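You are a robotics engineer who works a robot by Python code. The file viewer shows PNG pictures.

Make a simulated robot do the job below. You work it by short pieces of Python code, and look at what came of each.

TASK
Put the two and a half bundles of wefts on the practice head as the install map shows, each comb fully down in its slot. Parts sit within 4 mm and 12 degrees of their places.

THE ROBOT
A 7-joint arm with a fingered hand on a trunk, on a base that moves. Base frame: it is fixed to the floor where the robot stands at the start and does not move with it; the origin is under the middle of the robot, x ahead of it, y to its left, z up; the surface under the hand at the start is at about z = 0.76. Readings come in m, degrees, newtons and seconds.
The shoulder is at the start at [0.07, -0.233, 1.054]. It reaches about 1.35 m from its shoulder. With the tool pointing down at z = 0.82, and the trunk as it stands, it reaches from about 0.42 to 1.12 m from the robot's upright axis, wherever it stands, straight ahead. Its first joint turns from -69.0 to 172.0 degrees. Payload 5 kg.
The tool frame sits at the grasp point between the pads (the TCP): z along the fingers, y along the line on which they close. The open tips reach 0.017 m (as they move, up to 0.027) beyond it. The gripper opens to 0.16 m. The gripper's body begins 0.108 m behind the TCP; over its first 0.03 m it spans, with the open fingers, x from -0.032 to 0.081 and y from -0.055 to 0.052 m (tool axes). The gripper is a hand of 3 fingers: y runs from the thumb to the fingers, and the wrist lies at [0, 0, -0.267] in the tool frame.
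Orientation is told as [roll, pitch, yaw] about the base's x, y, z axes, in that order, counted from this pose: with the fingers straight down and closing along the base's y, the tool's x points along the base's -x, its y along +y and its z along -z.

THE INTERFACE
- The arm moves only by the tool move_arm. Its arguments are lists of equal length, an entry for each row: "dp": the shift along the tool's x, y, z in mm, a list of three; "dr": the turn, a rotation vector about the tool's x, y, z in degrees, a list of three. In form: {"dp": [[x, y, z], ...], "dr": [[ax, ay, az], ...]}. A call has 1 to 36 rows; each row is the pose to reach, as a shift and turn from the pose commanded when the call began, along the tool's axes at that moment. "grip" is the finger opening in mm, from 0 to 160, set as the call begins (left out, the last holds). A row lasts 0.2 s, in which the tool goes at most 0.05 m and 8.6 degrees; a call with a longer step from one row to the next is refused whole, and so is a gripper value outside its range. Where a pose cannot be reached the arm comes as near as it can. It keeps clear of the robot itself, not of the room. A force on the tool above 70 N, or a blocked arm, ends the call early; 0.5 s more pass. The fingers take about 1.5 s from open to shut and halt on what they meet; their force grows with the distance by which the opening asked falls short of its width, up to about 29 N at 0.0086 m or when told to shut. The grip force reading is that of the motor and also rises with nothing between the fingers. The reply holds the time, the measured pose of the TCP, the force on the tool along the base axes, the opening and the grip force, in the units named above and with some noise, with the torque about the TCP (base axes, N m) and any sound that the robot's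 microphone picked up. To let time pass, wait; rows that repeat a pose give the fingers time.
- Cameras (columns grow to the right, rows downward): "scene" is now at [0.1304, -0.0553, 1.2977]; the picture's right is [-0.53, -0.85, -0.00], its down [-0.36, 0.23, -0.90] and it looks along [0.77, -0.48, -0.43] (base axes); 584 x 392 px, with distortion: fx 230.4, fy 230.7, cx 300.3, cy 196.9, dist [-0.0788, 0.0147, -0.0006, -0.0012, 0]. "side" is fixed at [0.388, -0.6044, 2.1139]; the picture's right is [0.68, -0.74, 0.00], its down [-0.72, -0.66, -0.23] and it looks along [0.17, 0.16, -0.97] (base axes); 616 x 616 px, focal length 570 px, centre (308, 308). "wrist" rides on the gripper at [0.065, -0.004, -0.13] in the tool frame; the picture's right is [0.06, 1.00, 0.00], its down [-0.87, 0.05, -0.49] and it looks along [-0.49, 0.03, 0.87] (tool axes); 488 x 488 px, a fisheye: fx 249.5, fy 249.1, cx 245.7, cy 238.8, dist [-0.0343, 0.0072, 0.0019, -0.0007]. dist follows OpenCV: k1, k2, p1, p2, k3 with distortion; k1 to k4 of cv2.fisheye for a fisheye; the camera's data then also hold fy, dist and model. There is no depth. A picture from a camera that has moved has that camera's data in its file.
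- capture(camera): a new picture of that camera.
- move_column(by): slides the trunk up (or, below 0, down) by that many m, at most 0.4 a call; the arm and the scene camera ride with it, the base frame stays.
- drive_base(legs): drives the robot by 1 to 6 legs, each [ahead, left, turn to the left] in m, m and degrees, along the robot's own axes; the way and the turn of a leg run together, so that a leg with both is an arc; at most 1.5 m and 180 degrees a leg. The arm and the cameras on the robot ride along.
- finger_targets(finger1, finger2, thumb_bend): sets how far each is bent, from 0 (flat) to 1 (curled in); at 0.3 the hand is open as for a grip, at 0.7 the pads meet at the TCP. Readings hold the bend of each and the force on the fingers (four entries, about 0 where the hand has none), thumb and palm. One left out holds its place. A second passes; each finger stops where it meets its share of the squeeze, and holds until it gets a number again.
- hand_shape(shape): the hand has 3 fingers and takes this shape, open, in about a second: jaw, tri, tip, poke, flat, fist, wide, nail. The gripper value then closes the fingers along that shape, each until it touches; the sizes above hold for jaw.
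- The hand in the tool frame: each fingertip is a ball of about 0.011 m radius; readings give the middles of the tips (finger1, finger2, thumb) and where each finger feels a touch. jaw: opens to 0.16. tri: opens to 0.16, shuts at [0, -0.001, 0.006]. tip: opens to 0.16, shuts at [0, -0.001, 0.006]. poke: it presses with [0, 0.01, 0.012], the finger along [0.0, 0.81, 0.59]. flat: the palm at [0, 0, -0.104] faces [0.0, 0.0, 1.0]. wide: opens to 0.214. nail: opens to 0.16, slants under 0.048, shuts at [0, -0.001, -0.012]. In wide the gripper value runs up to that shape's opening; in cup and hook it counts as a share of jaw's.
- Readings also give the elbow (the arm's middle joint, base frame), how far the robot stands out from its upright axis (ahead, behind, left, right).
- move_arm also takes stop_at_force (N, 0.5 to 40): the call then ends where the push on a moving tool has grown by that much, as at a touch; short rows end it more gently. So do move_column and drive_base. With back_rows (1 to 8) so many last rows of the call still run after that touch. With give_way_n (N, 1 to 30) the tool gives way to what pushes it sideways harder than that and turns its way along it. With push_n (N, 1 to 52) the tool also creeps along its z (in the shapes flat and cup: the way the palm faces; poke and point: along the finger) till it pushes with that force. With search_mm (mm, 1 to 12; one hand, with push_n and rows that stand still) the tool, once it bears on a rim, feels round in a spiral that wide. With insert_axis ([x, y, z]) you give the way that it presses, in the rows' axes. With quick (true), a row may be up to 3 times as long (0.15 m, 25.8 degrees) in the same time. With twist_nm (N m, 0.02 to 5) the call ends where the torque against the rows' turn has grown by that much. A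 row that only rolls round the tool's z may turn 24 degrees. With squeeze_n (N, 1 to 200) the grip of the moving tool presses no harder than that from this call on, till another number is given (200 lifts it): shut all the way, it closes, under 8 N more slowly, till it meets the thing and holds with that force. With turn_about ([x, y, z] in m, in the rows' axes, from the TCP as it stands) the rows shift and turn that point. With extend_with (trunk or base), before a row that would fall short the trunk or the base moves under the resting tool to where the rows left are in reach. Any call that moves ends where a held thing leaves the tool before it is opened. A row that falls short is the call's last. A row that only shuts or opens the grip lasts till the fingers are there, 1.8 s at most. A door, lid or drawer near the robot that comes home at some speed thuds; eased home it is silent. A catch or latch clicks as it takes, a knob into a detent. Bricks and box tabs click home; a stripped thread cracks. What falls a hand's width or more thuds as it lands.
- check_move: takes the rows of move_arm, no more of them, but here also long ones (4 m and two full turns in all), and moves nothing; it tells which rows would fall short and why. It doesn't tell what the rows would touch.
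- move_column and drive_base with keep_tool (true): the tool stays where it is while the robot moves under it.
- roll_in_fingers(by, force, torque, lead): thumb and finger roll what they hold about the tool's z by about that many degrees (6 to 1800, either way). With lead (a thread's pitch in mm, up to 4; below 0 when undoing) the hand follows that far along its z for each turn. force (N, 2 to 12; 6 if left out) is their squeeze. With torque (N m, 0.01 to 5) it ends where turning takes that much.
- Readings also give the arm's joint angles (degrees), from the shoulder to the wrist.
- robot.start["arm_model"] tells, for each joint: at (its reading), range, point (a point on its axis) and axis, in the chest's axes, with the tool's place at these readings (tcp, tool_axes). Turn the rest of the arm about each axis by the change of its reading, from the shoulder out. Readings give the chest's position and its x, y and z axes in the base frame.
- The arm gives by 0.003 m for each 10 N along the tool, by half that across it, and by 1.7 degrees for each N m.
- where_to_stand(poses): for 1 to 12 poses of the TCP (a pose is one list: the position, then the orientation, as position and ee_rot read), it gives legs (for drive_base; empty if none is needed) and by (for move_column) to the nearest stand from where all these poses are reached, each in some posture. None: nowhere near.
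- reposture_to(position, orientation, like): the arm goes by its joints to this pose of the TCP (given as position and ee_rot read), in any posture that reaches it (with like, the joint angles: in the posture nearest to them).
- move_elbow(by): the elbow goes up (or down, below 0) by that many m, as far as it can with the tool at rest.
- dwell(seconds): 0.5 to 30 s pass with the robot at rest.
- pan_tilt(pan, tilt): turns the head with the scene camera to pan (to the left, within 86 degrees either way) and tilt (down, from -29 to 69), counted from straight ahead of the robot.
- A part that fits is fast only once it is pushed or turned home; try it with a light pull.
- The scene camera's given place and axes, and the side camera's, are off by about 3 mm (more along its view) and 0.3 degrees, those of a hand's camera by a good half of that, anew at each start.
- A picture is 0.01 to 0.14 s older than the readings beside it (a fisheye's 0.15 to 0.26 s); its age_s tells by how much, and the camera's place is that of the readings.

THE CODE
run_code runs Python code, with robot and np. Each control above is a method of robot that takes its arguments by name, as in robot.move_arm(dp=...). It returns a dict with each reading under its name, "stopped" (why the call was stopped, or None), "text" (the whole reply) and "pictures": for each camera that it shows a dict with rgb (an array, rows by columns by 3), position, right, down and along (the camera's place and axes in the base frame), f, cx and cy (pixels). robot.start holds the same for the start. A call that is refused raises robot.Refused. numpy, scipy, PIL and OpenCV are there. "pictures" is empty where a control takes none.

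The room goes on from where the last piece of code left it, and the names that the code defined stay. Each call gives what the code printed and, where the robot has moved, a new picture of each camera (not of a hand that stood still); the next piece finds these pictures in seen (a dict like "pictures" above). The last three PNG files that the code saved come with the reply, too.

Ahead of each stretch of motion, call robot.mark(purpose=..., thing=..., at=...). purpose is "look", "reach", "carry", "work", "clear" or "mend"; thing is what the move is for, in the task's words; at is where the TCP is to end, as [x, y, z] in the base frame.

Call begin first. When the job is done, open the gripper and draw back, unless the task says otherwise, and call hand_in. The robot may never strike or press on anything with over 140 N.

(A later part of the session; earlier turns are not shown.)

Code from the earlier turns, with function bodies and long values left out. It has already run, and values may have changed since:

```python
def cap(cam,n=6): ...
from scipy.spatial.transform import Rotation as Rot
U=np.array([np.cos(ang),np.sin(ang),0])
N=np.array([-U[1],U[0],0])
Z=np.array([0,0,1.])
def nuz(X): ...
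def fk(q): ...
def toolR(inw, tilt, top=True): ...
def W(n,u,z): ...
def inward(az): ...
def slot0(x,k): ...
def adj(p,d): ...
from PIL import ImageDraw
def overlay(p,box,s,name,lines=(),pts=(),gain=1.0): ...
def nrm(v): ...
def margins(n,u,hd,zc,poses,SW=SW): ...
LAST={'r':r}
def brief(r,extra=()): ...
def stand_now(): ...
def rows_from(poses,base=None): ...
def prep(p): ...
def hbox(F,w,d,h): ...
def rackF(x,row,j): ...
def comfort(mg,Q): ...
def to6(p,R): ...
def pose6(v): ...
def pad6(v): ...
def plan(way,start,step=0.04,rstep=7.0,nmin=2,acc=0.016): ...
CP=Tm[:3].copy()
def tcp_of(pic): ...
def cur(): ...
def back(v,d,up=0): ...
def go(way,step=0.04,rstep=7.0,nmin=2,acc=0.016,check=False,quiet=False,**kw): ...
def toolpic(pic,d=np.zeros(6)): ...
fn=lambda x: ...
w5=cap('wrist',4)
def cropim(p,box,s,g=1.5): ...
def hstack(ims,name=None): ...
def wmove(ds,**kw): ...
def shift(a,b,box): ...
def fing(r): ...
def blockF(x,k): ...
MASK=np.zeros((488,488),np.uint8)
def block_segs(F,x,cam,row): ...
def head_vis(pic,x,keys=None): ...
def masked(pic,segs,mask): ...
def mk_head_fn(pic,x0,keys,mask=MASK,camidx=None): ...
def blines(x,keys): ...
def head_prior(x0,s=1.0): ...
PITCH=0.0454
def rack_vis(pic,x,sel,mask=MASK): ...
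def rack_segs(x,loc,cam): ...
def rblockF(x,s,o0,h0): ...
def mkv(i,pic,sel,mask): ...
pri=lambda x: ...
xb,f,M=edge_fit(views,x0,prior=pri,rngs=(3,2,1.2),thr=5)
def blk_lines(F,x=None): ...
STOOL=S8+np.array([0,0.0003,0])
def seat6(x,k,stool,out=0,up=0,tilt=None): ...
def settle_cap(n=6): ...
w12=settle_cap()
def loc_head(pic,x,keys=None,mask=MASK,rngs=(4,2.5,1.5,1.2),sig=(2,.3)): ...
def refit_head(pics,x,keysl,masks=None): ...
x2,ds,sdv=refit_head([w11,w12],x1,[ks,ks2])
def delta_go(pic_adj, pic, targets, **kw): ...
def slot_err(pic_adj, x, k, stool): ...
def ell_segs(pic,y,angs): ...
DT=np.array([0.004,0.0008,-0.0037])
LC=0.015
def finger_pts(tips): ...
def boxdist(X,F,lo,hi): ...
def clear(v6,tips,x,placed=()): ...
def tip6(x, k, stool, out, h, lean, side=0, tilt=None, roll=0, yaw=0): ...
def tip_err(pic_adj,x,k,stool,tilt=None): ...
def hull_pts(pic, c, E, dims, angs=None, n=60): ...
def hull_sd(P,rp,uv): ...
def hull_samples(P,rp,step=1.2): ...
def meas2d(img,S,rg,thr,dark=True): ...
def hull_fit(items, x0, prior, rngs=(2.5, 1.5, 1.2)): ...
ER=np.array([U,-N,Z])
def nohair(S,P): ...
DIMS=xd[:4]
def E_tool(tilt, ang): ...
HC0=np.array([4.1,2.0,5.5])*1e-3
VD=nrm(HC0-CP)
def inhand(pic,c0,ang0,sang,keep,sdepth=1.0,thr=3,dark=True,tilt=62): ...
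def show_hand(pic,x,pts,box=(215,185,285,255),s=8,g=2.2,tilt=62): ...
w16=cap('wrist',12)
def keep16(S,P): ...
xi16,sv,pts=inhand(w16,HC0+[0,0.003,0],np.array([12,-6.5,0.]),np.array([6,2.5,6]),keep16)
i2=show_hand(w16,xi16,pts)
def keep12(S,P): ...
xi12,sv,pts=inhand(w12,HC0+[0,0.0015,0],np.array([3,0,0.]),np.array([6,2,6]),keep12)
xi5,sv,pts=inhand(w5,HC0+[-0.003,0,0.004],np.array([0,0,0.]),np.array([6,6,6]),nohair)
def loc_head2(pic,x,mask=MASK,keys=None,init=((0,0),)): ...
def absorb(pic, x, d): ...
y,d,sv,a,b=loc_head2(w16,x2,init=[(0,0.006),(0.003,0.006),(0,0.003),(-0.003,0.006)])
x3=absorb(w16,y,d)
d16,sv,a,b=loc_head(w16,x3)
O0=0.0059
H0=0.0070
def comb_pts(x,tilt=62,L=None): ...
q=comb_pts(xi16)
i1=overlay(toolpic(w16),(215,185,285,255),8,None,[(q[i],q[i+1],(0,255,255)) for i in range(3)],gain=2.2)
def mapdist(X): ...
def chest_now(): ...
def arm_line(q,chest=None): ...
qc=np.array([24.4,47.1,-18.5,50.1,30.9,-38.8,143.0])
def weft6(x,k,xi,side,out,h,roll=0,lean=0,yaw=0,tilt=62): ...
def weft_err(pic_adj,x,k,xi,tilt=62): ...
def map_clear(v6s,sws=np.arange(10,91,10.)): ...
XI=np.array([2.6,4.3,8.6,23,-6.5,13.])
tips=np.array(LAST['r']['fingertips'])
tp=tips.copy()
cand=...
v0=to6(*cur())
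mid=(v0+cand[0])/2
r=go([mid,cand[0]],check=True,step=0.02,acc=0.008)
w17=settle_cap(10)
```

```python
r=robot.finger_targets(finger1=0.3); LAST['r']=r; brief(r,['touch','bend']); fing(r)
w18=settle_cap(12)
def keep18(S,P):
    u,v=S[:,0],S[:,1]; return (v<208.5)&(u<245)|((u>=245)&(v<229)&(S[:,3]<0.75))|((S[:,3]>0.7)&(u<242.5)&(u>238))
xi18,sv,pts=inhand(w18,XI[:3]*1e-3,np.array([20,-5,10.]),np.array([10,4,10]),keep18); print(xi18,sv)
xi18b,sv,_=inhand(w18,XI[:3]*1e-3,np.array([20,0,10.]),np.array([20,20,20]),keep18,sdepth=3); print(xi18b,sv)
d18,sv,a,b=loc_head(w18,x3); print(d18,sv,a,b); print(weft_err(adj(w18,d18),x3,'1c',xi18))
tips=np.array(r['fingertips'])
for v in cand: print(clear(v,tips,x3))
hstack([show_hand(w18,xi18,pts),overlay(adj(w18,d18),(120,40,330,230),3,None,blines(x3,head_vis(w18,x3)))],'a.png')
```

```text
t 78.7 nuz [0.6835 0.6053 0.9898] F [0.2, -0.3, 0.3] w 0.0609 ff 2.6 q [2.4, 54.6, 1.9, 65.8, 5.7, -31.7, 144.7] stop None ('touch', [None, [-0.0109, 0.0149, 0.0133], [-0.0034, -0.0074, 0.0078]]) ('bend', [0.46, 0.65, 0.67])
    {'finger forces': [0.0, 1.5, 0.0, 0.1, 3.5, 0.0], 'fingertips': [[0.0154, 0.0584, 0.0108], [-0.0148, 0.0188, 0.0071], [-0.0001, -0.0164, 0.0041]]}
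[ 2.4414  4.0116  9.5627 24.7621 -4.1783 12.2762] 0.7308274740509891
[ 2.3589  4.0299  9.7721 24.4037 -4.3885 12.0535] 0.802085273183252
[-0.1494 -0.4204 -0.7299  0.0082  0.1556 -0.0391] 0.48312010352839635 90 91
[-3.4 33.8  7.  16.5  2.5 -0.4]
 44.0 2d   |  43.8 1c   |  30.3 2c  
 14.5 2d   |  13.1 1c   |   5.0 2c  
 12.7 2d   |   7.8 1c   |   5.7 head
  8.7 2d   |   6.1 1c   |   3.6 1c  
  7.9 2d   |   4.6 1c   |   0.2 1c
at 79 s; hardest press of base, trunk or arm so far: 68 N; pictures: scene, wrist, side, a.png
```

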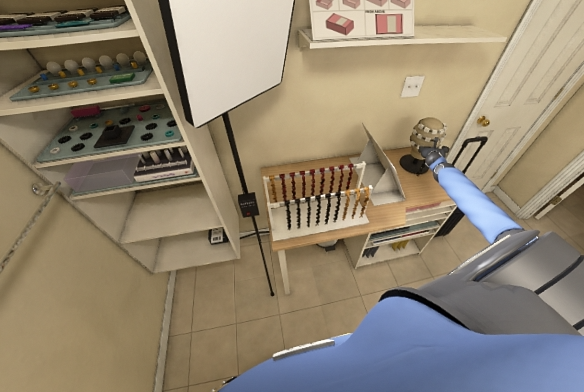

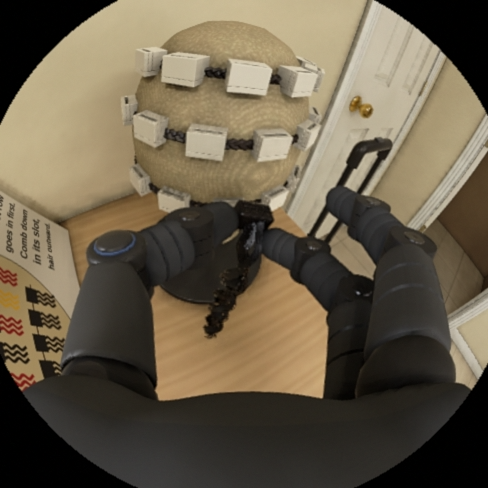

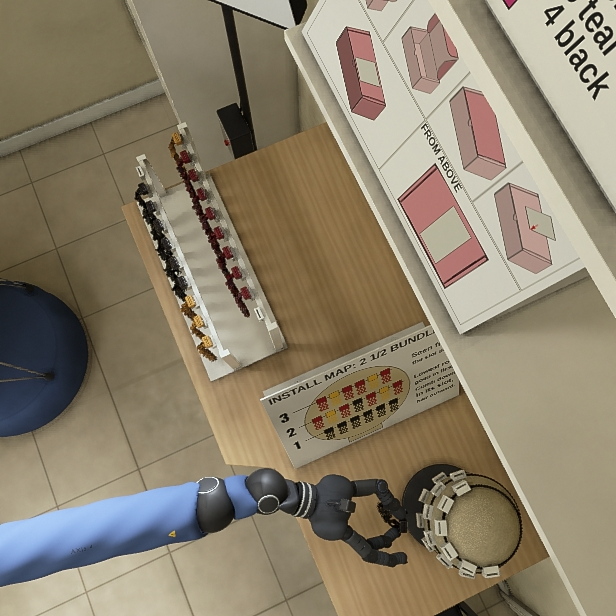

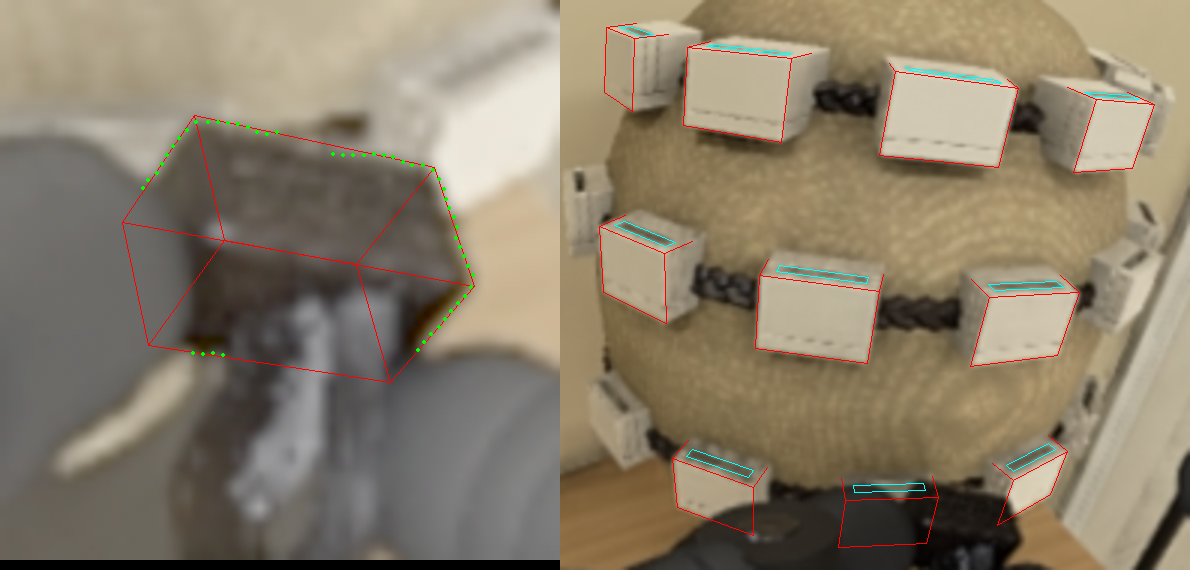

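```python
LC=0.013; XI=(xi18+xi18b)/2
def step_to(pic_adj,targets,**kw):
    base=tcp_of(pic_adj); dp,dr=rows_from([pose6(v) for v in targets],base)
    r=robot.move_arm(dp=dp,dr=dr,**kw); LAST['r']=r; brief(r); return r
pa=adj(w18,d18)
r=delta_go(pa,w18,[weft6(x3,'1c',XI,-0.0015,0,0.007,15)],nmin=5,stop_at_force=4); fing(r)
w19=settle_cap(8); d19,sv,a,b=loc_head(w19,x3); print(d19,sv,a,b); print(weft_err(adj(w19,d19),x3,'1c',XI))
print(shift(w18,w19,(243,206,268,220)))
def view(pic,d,k,xi,name='a.png'):
    pa=adj(pic,d); p,R=tcp_of(pa); q=[p+R@c for c in comb_pts(xi)]
    i1=overlay(pa,(205,185,295,265),7,None,blines(x3,[k])+[(q[i],q[i+1],(255,255,0)) for i in range(3)],gain=2.0)
    hstack([i1,cropim(pic,(205,185,295,265),7,2.0)],name)
view(w19,d19,'1c',XI)
```

```text
t 81.8 nuz [0.7151 0.6199 0.9891] F [0.0, 0.0, 0.3] w 0.0722 ff 2.8 q [9.5, 54.7, -1.5, 59.3, 2.5, -30.2, 142.5] stop stopped in row 5: the force on the tool changed by as much as was asked; the commanded pose now lies on the row's line, as far along as the tool got
    {'finger forces': [0.0, 1.5, 0.2, 0.0, 3.9, 0.0], 'fingertips': [[0.0158, 0.0689, 0.0097], [-0.0148, 0.0188, 0.0071], [-0.0001, -0.0164, 0.0041]]}
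[-0.1651 -0.2636 -0.3961 -0.0768 -0.0008 -0.049 ] 0.548169234958291 76 76
[-0.6  1.1  7.4 15.   0.3 -0.3]
(array([-0.35,  0.5 ]), 0.558)
at 83 s; hardest press of base, trunk or arm so far: 68 N; pictures: scene, wrist, side, a.png
```

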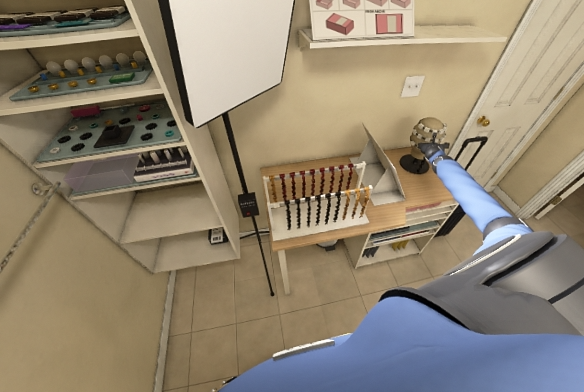

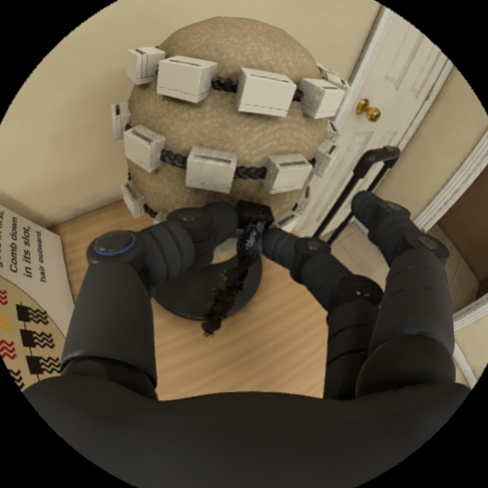

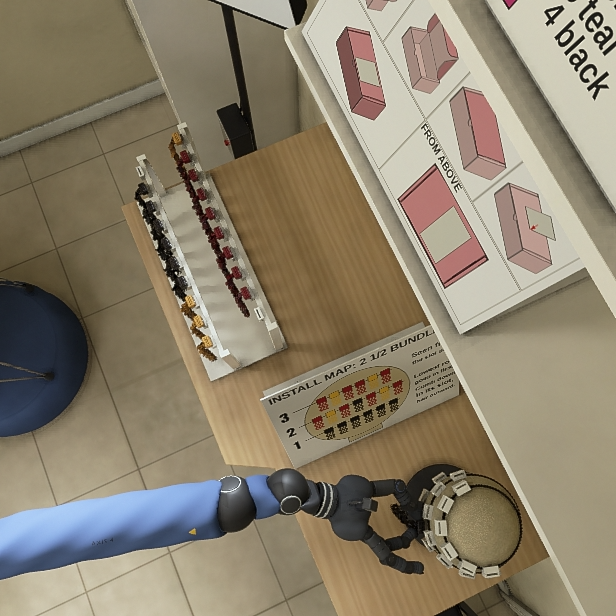

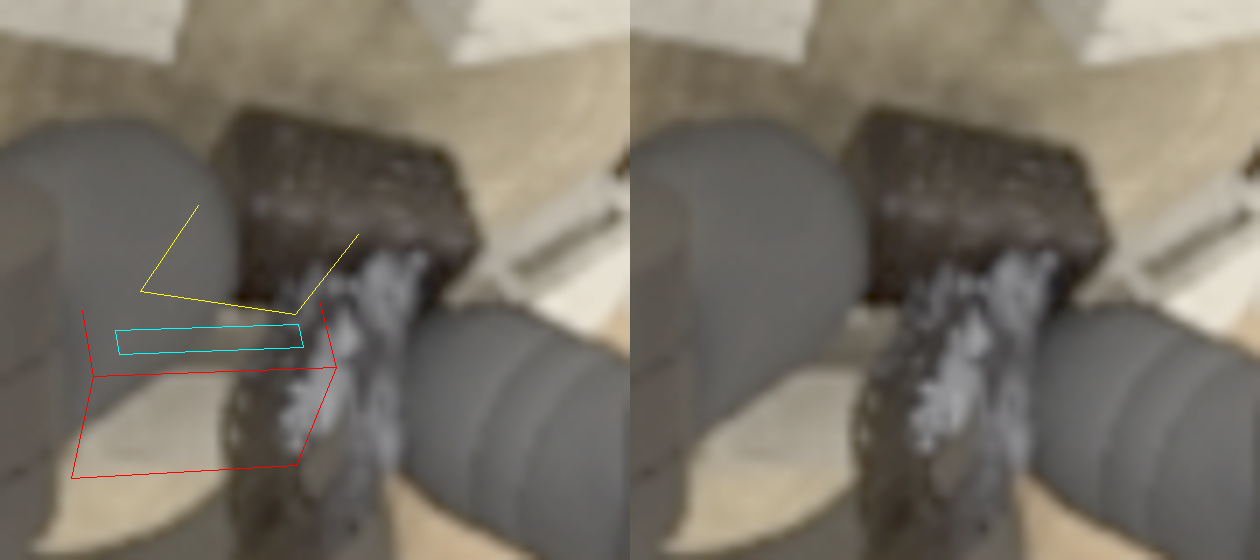

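```python
robot.mark(purpose="work",thing="comb of the first black weft into its slot",at=[float(x) for x in W(*cand[-1][:3])])
r=step_to(adj(w19,d19),[weft6(x3,'1c',XI,-0.0015,0,h,15) for h in (0.006,0.004,0.002,0.0005,-0.0005)]); fing(r)
w20=settle_cap(8); d20,sv,a,b=loc_head(w20,x3); print(d20,sv,a,b); print(weft_err(adj(w20,d20),x3,'1c',XI))
xi20,sv,pts=inhand(w20,XI[:3]*1e-3,XI[3:],np.array([10,10,10]),keep18); xi19,sv,pts=inhand(w19,XI[:3]*1e-3,XI[3:],np.array([10,10,10]),keep18); print(XI,xi19,xi20,sep='\n')
view(w20,d20,'1c',XI)
```

```text
t 84.9 nuz [0.7151 0.6194 0.9812] F [0.7, 1.7, 0.6] w 0.0799 ff 2.8 q [9.7, 54.3, -1.6, 58.4, 2.5, -29.1, 142.1] stop None
    {'finger forces': [0.1, 1.2, 0.0, 0.1, 5.1, 0.0], 'fingertips': [[0.0147, 0.0784, 0.0082], [-0.0148, 0.0188, 0.0071], [-0.0001, -0.0164, 0.0041]]}
[-0.5041  0.1789 -1.1943  0.0168  0.0529 -0.0121] 0.48637736604579596 76 77
[-1.3  1.1  0.3 15.   0.1  0.3]
[ 2.4002  4.0207  9.6674 24.5829 -4.2834 12.1649]
[ 2.3287  4.328   9.8663 25.1587 -6.3393 13.0312]
[ 2.7415  4.3622  9.1418 24.2519 -5.0917 12.1837]
at 85 s; hardest press of base, trunk or arm so far: 68 N; pictures: scene, wrist, side, a.png
```

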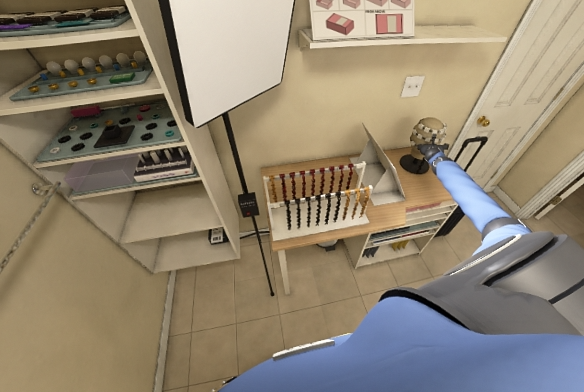

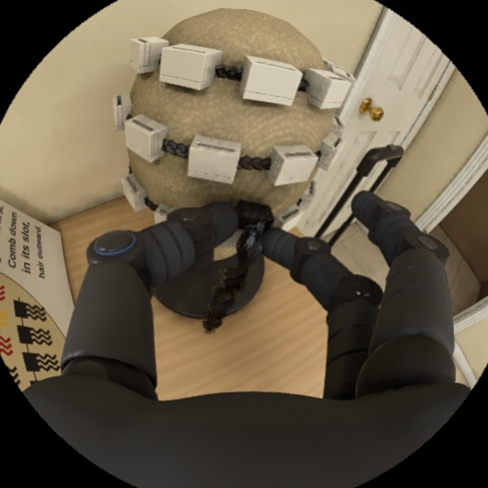

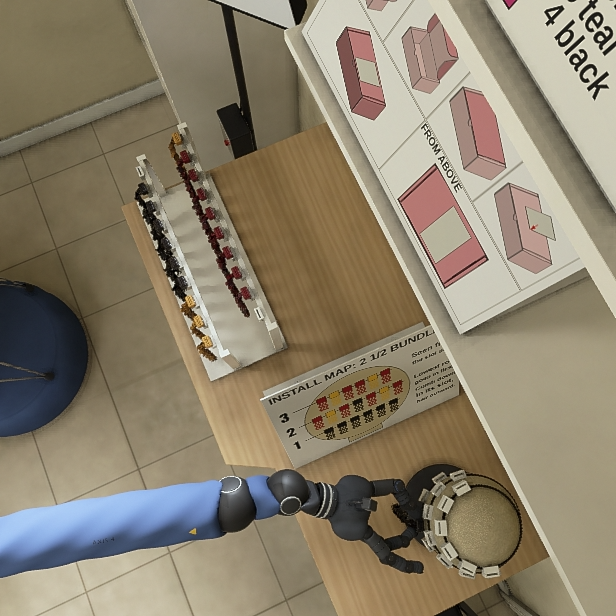

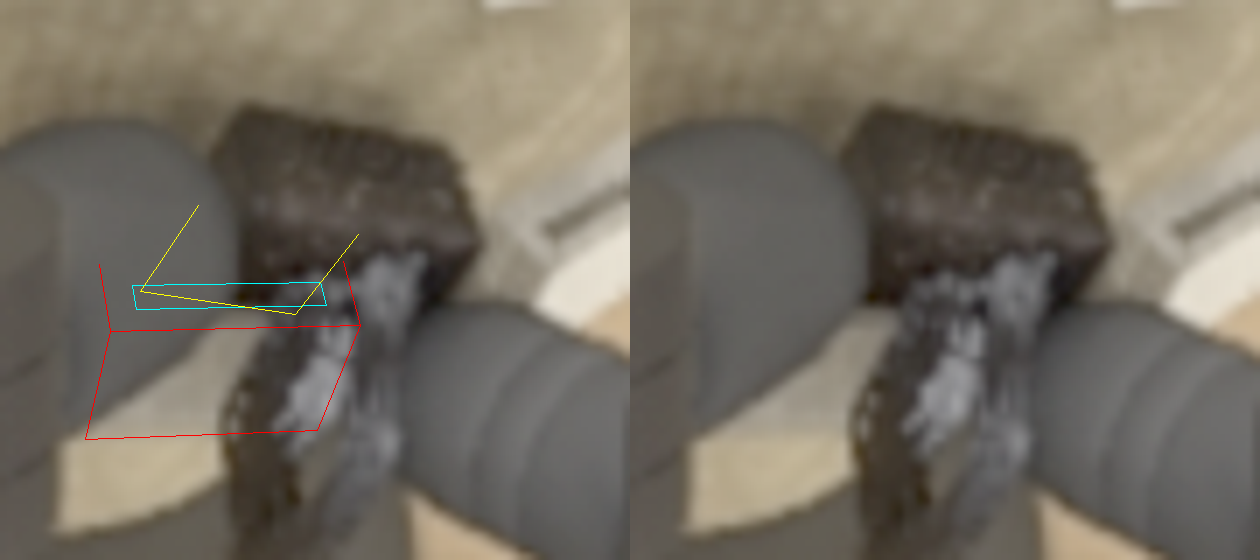

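```python
def slotF(r,k,x,key='mean force'):
    F,az=blockF(x,k); inw=inward(az); f=np.array(r.get(key) or r['wrist_force']); return (np.array([np.cross(inw,Z),-inw,Z])@f).round(2)
r=robot.dwell(seconds=1.0); LAST['r']=r; print({k:r.get(k) for k in ['wrist_force','mean force','ft_torque','finger forces','touch']}); print(slotF(r,'1c',x3))
print('hair',shift(w19,w20,(200,300,232,338)),shift(w18,w19,(200,300,232,338)))
```

```text
{'wrist_force': [0.3, 1.7, 1.0], 'mean force': [0.3, 1.28, 1.13], 'ft_torque': [0.01, 0.01, -0.01], 'finger forces': [0.0, 1.1, 0.0, 0.1, 5.3, 0.1], 'touch': [None, [-0.0097, 0.0145, 0.0143], [-0.0032, -0.0069, 0.0084]]}
[-1.11  0.7   1.13]
hair (array([ 1.02, -1.45]), 0.993) (array([-2.06, -2.76]), 0.815)
at 86 s; hardest press of base, trunk or arm so far: 68 N; pictures: scene, wrist, side
```

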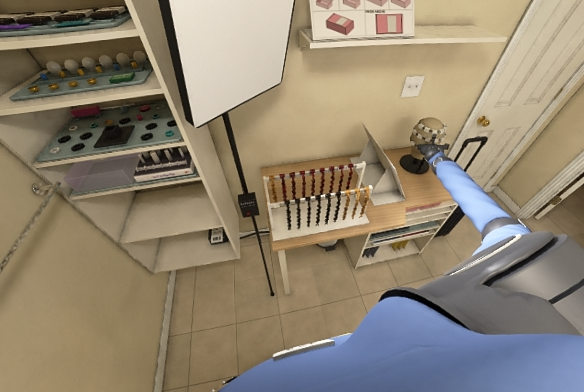

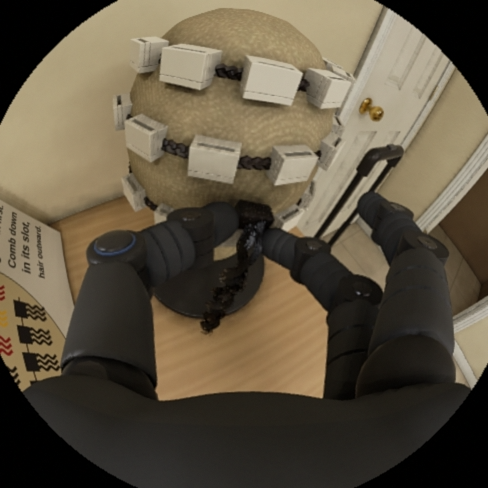

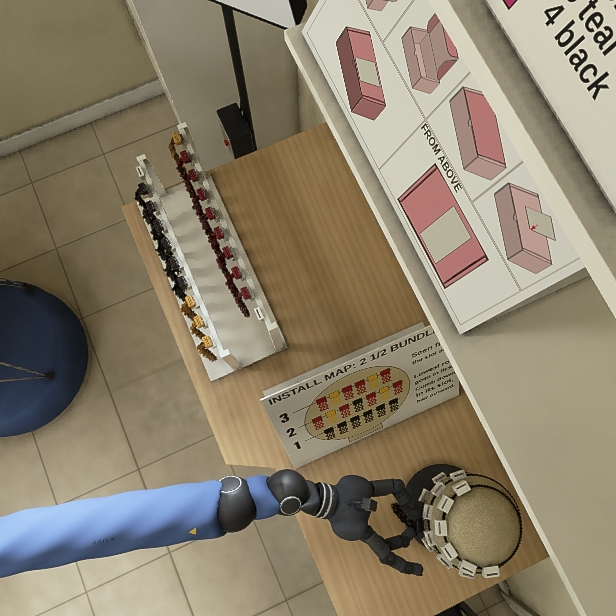

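```python
w20=cap('wrist',4); d20=loc_head(w20,x3)[0]
T=[weft6(x3,'1c',XI,s,0.0011,h,ro) for s,h,ro in [(-0.0019,-0.0003,14),(-0.0022,-0.0012,12.5),(-0.0023,-0.0022,11),(-0.0023,-0.003,10),(-0.0023,-0.003,10)]]
r=step_to(adj(w20,d20),T); fing(r); print(slotF(r,'1c',x3),r.get('mean force'))
w21=settle_cap(8); d21,sv,a,b=loc_head(w21,x3); print(d21,sv,a,b); print(weft_err(adj(w21,d21),x3,'1c',XI))
xi21,sv,pts=inhand(w21,XI[:3]*1e-3,XI[3:],np.array([10,10,10]),keep18); print(xi21); print(weft_err(adj(w21,d21),x3,'1c',xi21))
view(w21,d21,'1c',XI)
```

```text
t 86.9 nuz [0.716  0.6183 0.9765] F [-0.6, 1.0, 0.7] w 0.0824 ff 2.4 q [10.9, 54.3, -5.0, 57.9, 6.2, -30.6, 138.3] stop None
    {'finger forces': [0.0, 1.2, 0.0, 0.1, 4.5, 0.1], 'fingertips': [[0.0151, 0.0798, 0.0073], [-0.0148, 0.0188, 0.0071], [-0.0001, -0.0164, 0.0041]]}
[-0.28  1.13  0.7 ] None
[-1.8246 -1.2996 -1.5176  0.2034  0.1697 -0.2157] 0.5160887191168607 81 87
[-2.3  1.3 -3.6 10.4 -0.3 -0.2]
[ 2.8302  4.4348  9.1969 25.5292 -5.1794 12.5925]
[-2.5  1.9 -2.9 11.4 -1.2  0.1]
at 88 s; hardest press of base, trunk or arm so far: 68 N; pictures: scene, wrist, side, a.png
```

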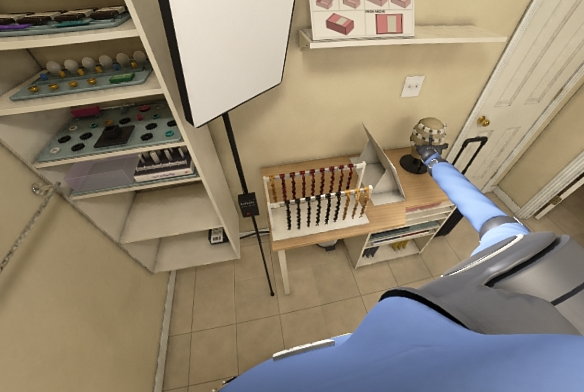

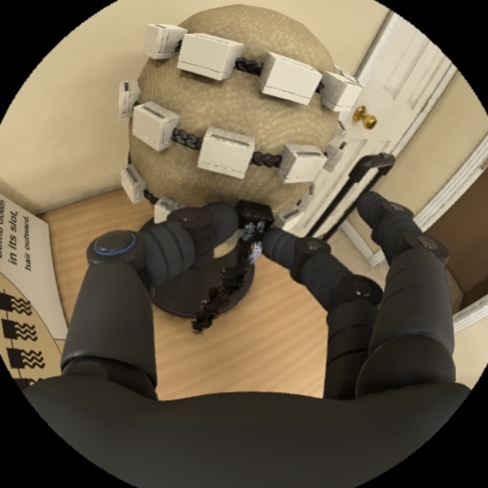

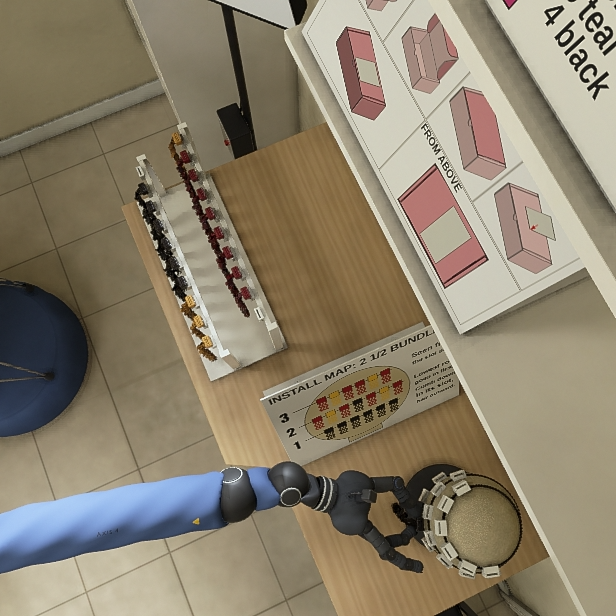

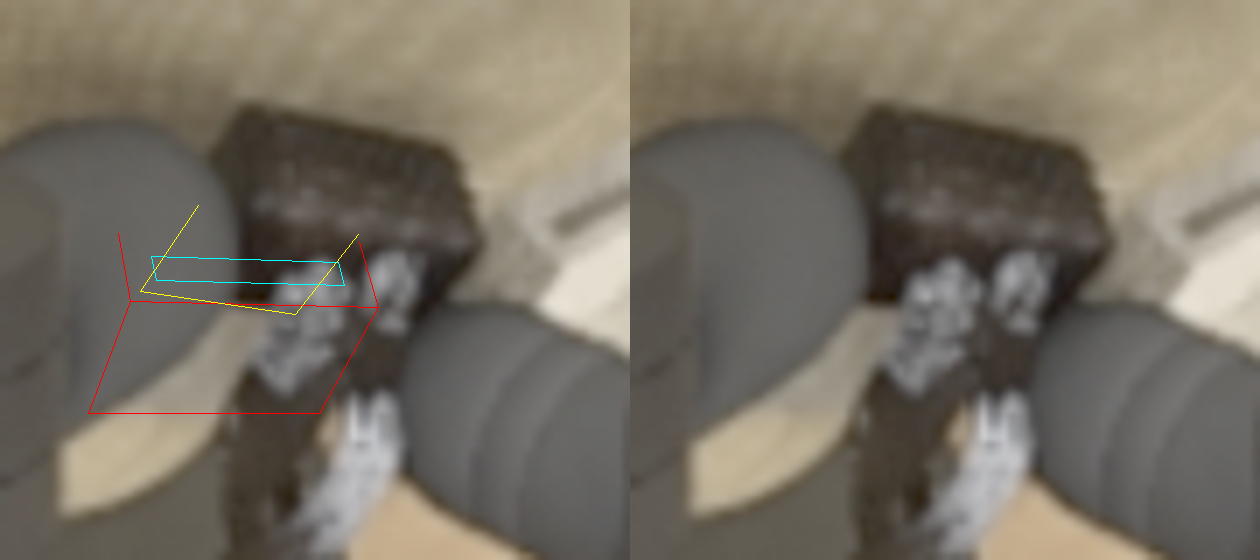

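```python
T=[weft6(x3,'1c',XI,s,0.0016,h,ro) for s,h,ro in [(-0.0023,-0.005,8.5),(-0.0023,-0.007,6.5),(-0.0022,-0.009,5),(-0.0021,-0.011,4),(-0.002,-0.0125,3),(-0.002,-0.0135,3),(-0.002,-0.0135,3),(-0.002,-0.0135,3)]]
print(clear(T[-1],np.array(r['fingertips']),x3)); map_clear(T[-1:])
r=step_to(adj(w21,d21),T,stop_at_force=5); fing(r); print(slotF(r,'1c',x3),r.get('mean force'),r['touch'])
w22=settle_cap(8); d22,sv,a,b=loc_head(w22,x3); print(d22,sv,a,b); print(weft_err(adj(w22,d22),x3,'1c',XI))
xi22,sv,pts=inhand(w22,XI[:3]*1e-3,XI[3:],np.array([10,10,10]),keep18); print(xi22); print(weft_err(adj(w22,d22),x3,'1c',xi22))
view(w22,d22,'1c',XI)
```

```text
25.3 2d   |   7.3 1c   |   1.4 1c  
[  0.716   0.615   0.966 -43.71   70.031 -22.368] map [0.11 0.11 0.12 0.13 0.13 0.14 0.14 0.14 0.15] m [32. 31. 31. 31. 31. 31. 31. 29. 18.]
t 89.8 nuz [0.7175 0.6136 0.9706] F [0.2, 1.4, 3.7] w 0.0892 ff 3.4 q [12.7, 53.8, -10.6, 56.0, 13.0, -30.9, 132.1] stop None
    {'finger forces': [0.0, 2.0, 0.1, 0.0, 5.5, 0.0], 'fingertips': [[0.0155, 0.088, 0.0071], [-0.0153, 0.0198, 0.0073], [-0.0001, -0.0164, 0.0041]]}
[-1.1   1.65  3.8 ] [-0.38, 1.95, 3.8] [None, [-0.01, 0.0147, 0.0133], [-0.0036, -0.0075, 0.007]]
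[-0.8563 -0.0661 -0.5659  0.025  -0.0457  0.0966] 0.6790594712820553 86 90
[ -2.3   1.1 -11.8   2.8   0.5   0.3]
[ 3.636   5.0089  8.0734 25.6462 -3.2979 13.9566]
[-2.8  2.  -9.7  3.7  1.3  2.3]
at 90 s; hardest press of base, trunk or arm so far: 68 N; pictures: scene, wrist, side, a.png
```

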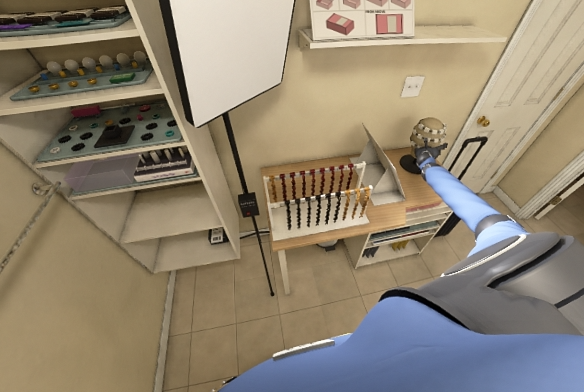

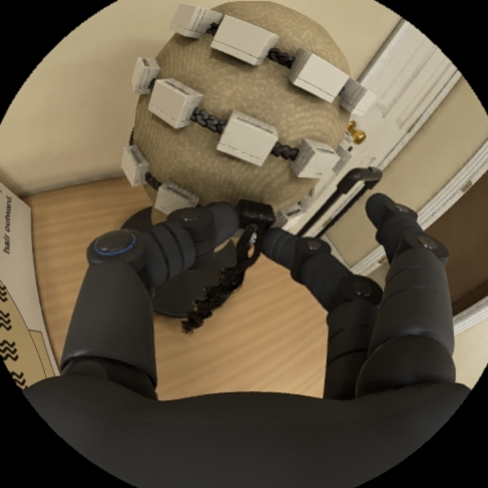

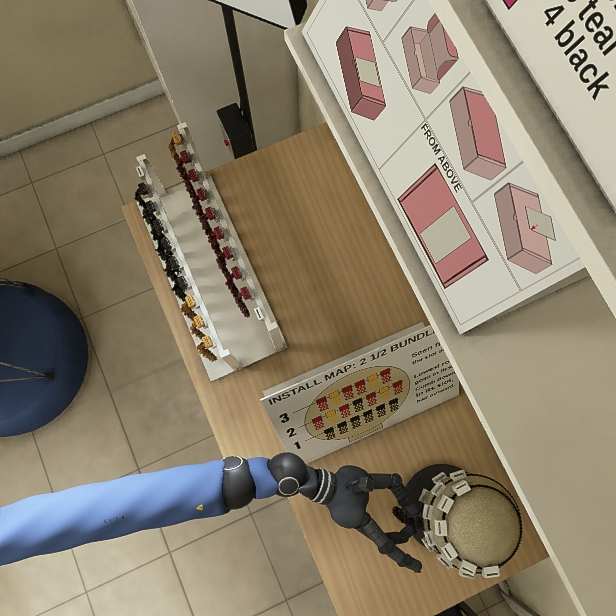

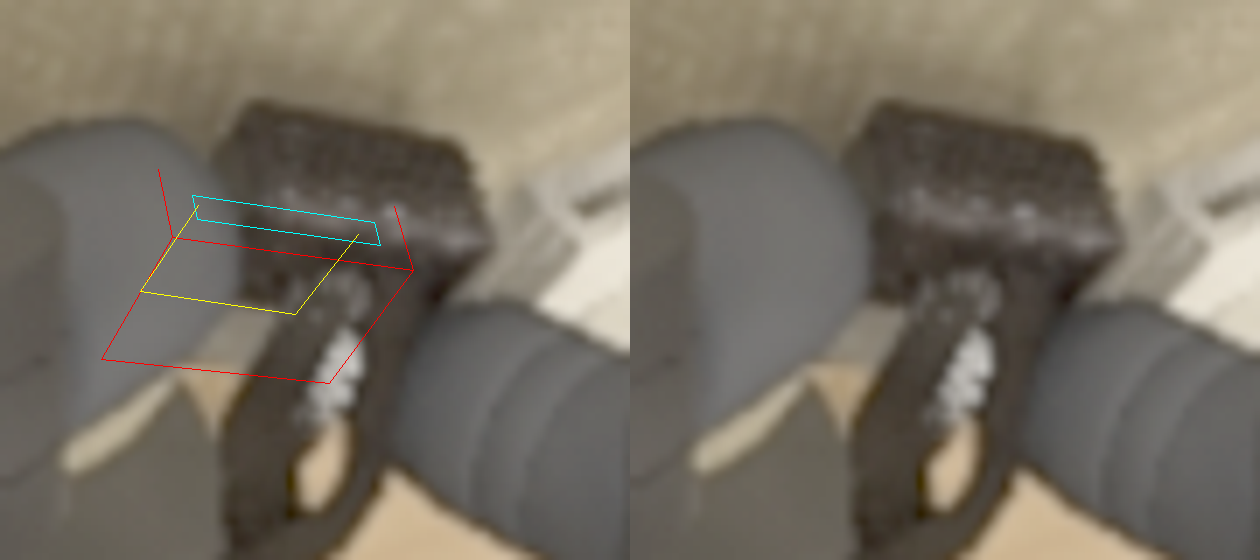

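```python
v=to6(*tcp_of(adj(w22,d22)))
for y,z in [(0.027,0.007),(0.04,0.011),(0.06,0.011)]:
    t_=np.array([[0.015,y,z],[-0.015,0.027,0.007],[0,-0.028,0.005]]); print(clear(v,t_,x3),'//',clear(back(v,0.01),t_,x3))
robot.mark(purpose="clear",thing="first black weft",at=[float(x) for x in W(*back(v,0.04)[:3])])
F,az=blockF(x3,'1c'); end=seat6(x3,'1c',STOOL,0.04,0.012)
P=[back(v,0.0006),back(v,0.002),back(v,0.007),back(v,0.016)]+plan([end],back(v,0.016),step=0.02,nmin=4)
r=step_to(adj(w22,d22),P,grip=32); fing(r)
w23=settle_cap(8); d23,sv,a,b=loc_head(w23,x3,mask=MASK); print(d23,sv,a,b)
def seatbox(x,k):
    F,az=blockF(x,k); return [(a,b,(0,255,0)) for a,b in hbox(lambda a,o,h:F(a,o+O0,h+0.0133),0.0217,0.0122,0.0126)]
hstack([overlay(adj(w23,d23),(205,160,295,240),7,None,blines(x3,['1c'])+seatbox(x3,'1c'),gain=1.6),cropim(w23,(205,160,295,240),7,1.6)],'a.png')
```

```text
1.2 2d   |  11.6 1c   |  -1.2 1b   //   6.2 2d   |  19.7 1c   |   7.6 1b  
  1.0 2d   |  11.6 1c   |  -1.2 1b   //   7.0 2d   |  19.7 1c   |   7.6 1b  
  8.5 2d   |  11.6 1c   |  -1.2 1b   //  15.7 2d   |  19.7 1c   |   7.6 1b  
t 92.5 nuz [0.6822 0.6066 0.9776] F [0.8, 0.0, -0.3] w 0.0316 ff 0.2 q [-0.3, 56.5, 10.5, 62.1, -14.1, -16.3, 149.7] stop None
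    {'finger forces': [0.0, 0.0, 0.0, 0.0, 0.0, 0.1], 'fingertips': [[0.015, 0.0257, 0.006], [-0.015, 0.0266, 0.0062], [-0.0002, -0.0285, 0.0049]]}
[-1.2418  1.2794 -1.0999 -0.047   0.037  -0.1107] 0.39984072855982367 87 90
at 92 s; hardest press of base, trunk or arm so far: 68 N; pictures: scene, wrist, side, a.png
```

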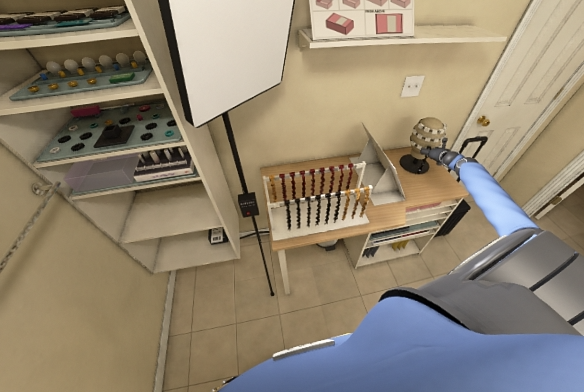

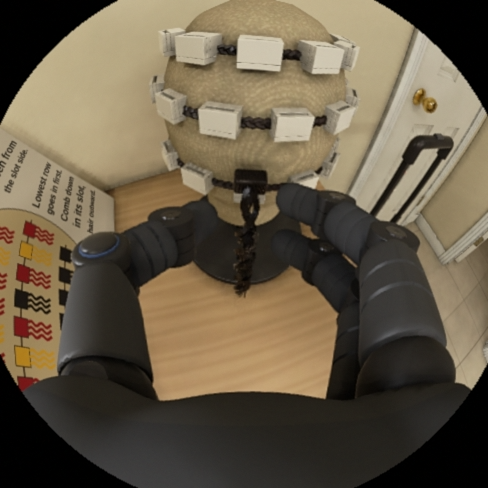

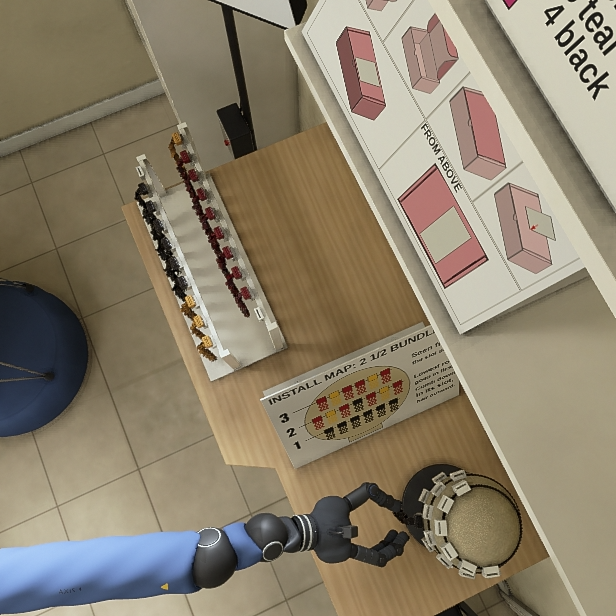

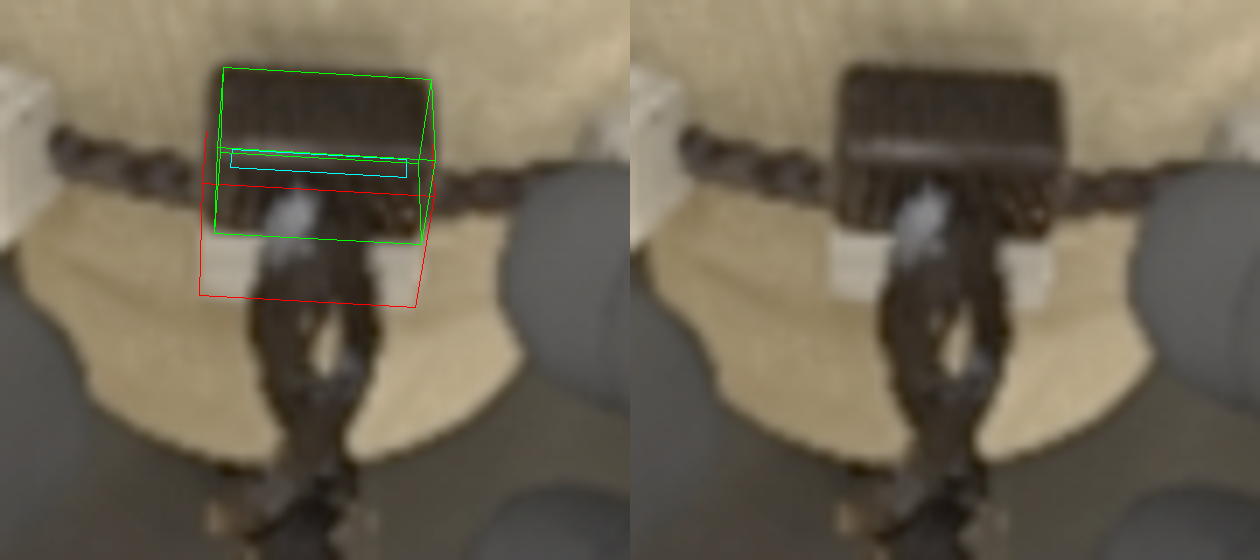

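```python
PLACED=['1c']; xH=x3.copy(); xH[3:6]+=0.0008
robot.mark(purpose="reach",thing="second black weft",at=[float(v) for v in W(0.477,-0.227,0.99)])
r=robot.finger_targets(finger1=0.1,finger2=0.641,thumb_bend=0.63); LAST['r']=r; brief(r,['bend']); fing(r)
def best(st,v6s,sws=np.arange(0,71,10.)):
    Q,mg,_,_=margins(*st,[pose6(pad6(v)) for v in v6s],sws); return comfort(mg,Q).max(1).round()
def s45(k,tilt=45,out=0.01,up=0.015):
    c,az=slot0(xH,k); return np.r_[nuz(c+Z*up-out*inward(az)),az,tilt,0]
for tl in (45,50):
  for st in [(-0.283,-0.312,-10,1.525),(-0.33,-0.15,-10,1.525),(-0.33,-0.15,5,1.525)]:
    print(tl,st,'F1,3,6,9',best(st,[[0.477,-0.2726+PITCH*j,0.99,0,tl] for j in (1,3,6,9)]),'stoff',best(st,[[0.45,-0.2726+PITCH*j,1.02,0,tl] for j in (1,3,6,9)]),'B0,4,8',best(st,[[0.585,-0.2726+PITCH*j,1.045,0,tl] for j in (0,4,8)]),'1b,1d,2b,2c,2d,3b,3c,3d',best(st,[s45(k,tl) for k in '1b 1d 2b 2c 2d 3b 3c 3d'.split()]))
```

```text
t 93.7 nuz [0.682  0.6062 0.9771] F [1.4, 0.7, -0.4] w 0.0627 ff 0.0 q [-0.4, 56.5, 10.4, 62.2, -14.1, -16.3, 149.7] stop None ('bend', [0.5, 0.64, 0.63])
    {'finger forces': [0.0, 0.1, 0.0, 0.0, 0.0, 0.0], 'fingertips': [[0.0147, 0.0499, 0.0102], [-0.0147, 0.0231, 0.0058], [0.0, -0.0261, 0.0048]]}
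45 (-0.283, -0.312, -10, 1.525) F1,3,6,9 [13. 12. 21. 22.] stoff [ 4. 13. 15. 14.] B0,4,8 [14. 13. 16.] 1b,1d,2b,2c,2d,3b,3c,3d [ 24. -50.  19.  32.   5.  27.  28. -50.]
45 (-0.33, -0.15, -10, 1.525) F1,3,6,9 [ 6. 13. 11. 19.] stoff [-3.  3. 15. 15.] B0,4,8 [11. 20. 13.] 1b,1d,2b,2c,2d,3b,3c,3d [31.  6. 20. 26. 33. 30. 33. 15.]
45 (-0.33, -0.15, 5, 1.525) F1,3,6,9 [ 5. 13. 13. 22.] stoff [-8. -2. 14. 14.] B0,4,8 [ 4. 19. 14.] 1b,1d,2b,2c,2d,3b,3c,3d [32. 11. 28. 26. 34. 27. 31. 19.]
50 (-0.283, -0.312, -10, 1.525) F1,3,6,9 [18. 18. 21. 27.] stoff [16. 15. 16. 22.] B0,4,8 [14. 17. 26.] 1b,1d,2b,2c,2d,3b,3c,3d [ 26. -50.  21.  35.  11.  30.  31. -50.]
50 (-0.33, -0.15, -10, 1.525) F1,3,6,9 [11. 18. 17. 24.] stoff [ 3. 12. 14. 20.] B0,4,8 [16. 15. 18.] 1b,1d,2b,2c,2d,3b,3c,3d [33. 11. 23. 30. 36. 35. 37. 19.]
50 (-0.33, -0.15, 5, 1.525) F1,3,6,9 [11. 18. 18. 21.] stoff [ 5. 12. 14. 16.] B0,4,8 [12. 13. 20.] 1b,1d,2b,2c,2d,3b,3c,3d [38. 15. 29. 29. 38. 32. 36. 23.]
at 94 s; hardest press of base, trunk or arm so far: 68 N; pictures: scene, wrist, side
```

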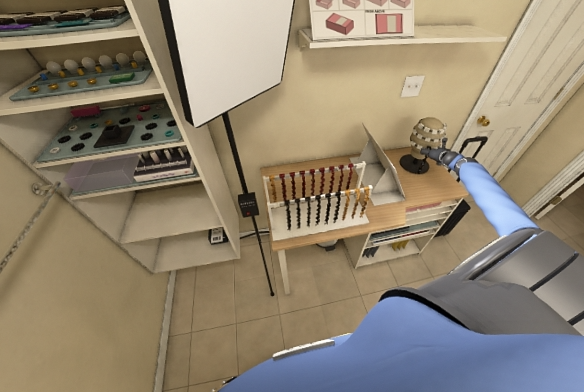

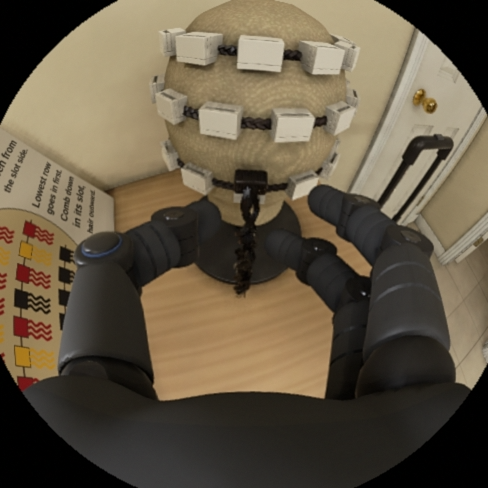

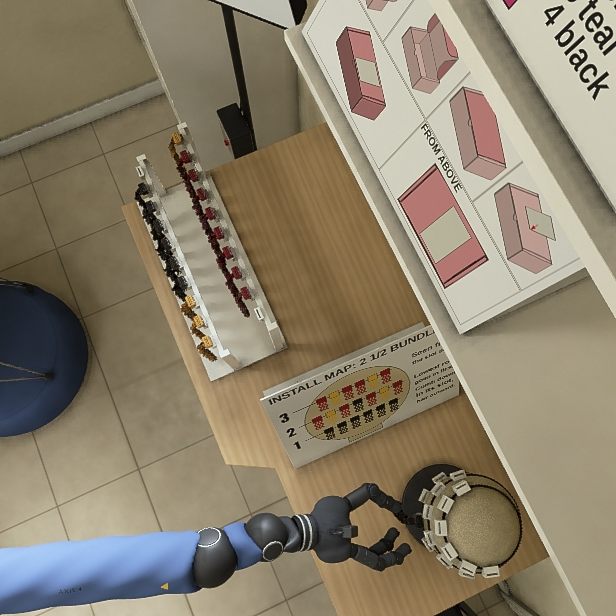

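```python
E=E_tool(62,XI[3:]); c=XI[:3]*1e-3
print('corner nominal',(c+np.array([.011,.007,-.007])@E)*1e3,'touch [-10.8,14.7,13.6]; thumb ball in header frame',E@(np.array([-0.0001,-0.0164,0.0041])+DT-c)*1e3,'f2',E@(np.array([-0.0148,0.0188,0.0071])+DT-c)*1e3)
TILT=50; HOFF=np.array([-0.0018,0.0,0.0075])
def grasp6(hc,az=0,off=None):
    R=toolR(inward(az),TILT); return np.r_[nuz(hc-R@((HOFF if off is None else off)+DT)),az,TILT,0]
xR=xb[:11].copy(); xR[1]+=0.0008
def hcen(x,s): return rackF(x,*s)(0,0,-0.0066)
g6=grasp6(hcen(xR,(0,1))); so=back(g6,0.025)
r=go([[0.62,0.575,1.01,-18,62],[0.47,0.42,1.05,-8,62],[0.43,0.15,1.05,0,62],[0.43,-0.13,1.035,0,56],so],check=True,squeeze_n=200,step=0.045); fing(r)
w24=settle_cap(6)
```

```text
corner nominal [-9.7339 12.4909  9.8112] touch [-10.8,14.7,13.6]; thumb ball in header frame [-21.2099   3.1339  -3.6643] f2 [15.2804 14.6273 -2.9648]
t 99.9 nuz [ 0.4595 -0.2262  1.0006] F [0.1, 0.4, 0.0] w 0.1281 ff 0.0 q [-4.2, 1.5, -14.8, 125.0, 53.6, -63.9, 58.3] stop None
   rows 26 err [-0.7 -0.1 -0.3  0.3  0.1  0.1]
    {'finger forces': [0.1, 0.1, 0.0, 0.0, 0.0, 0.1], 'fingertips': [[0.0149, 0.1157, -0.0069], [-0.0147, 0.0231, 0.0058], [0.0, -0.0261, 0.0048]]}
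at 100 s; hardest press of base, trunk or arm so far: 68 N; pictures: scene, wrist, side
```

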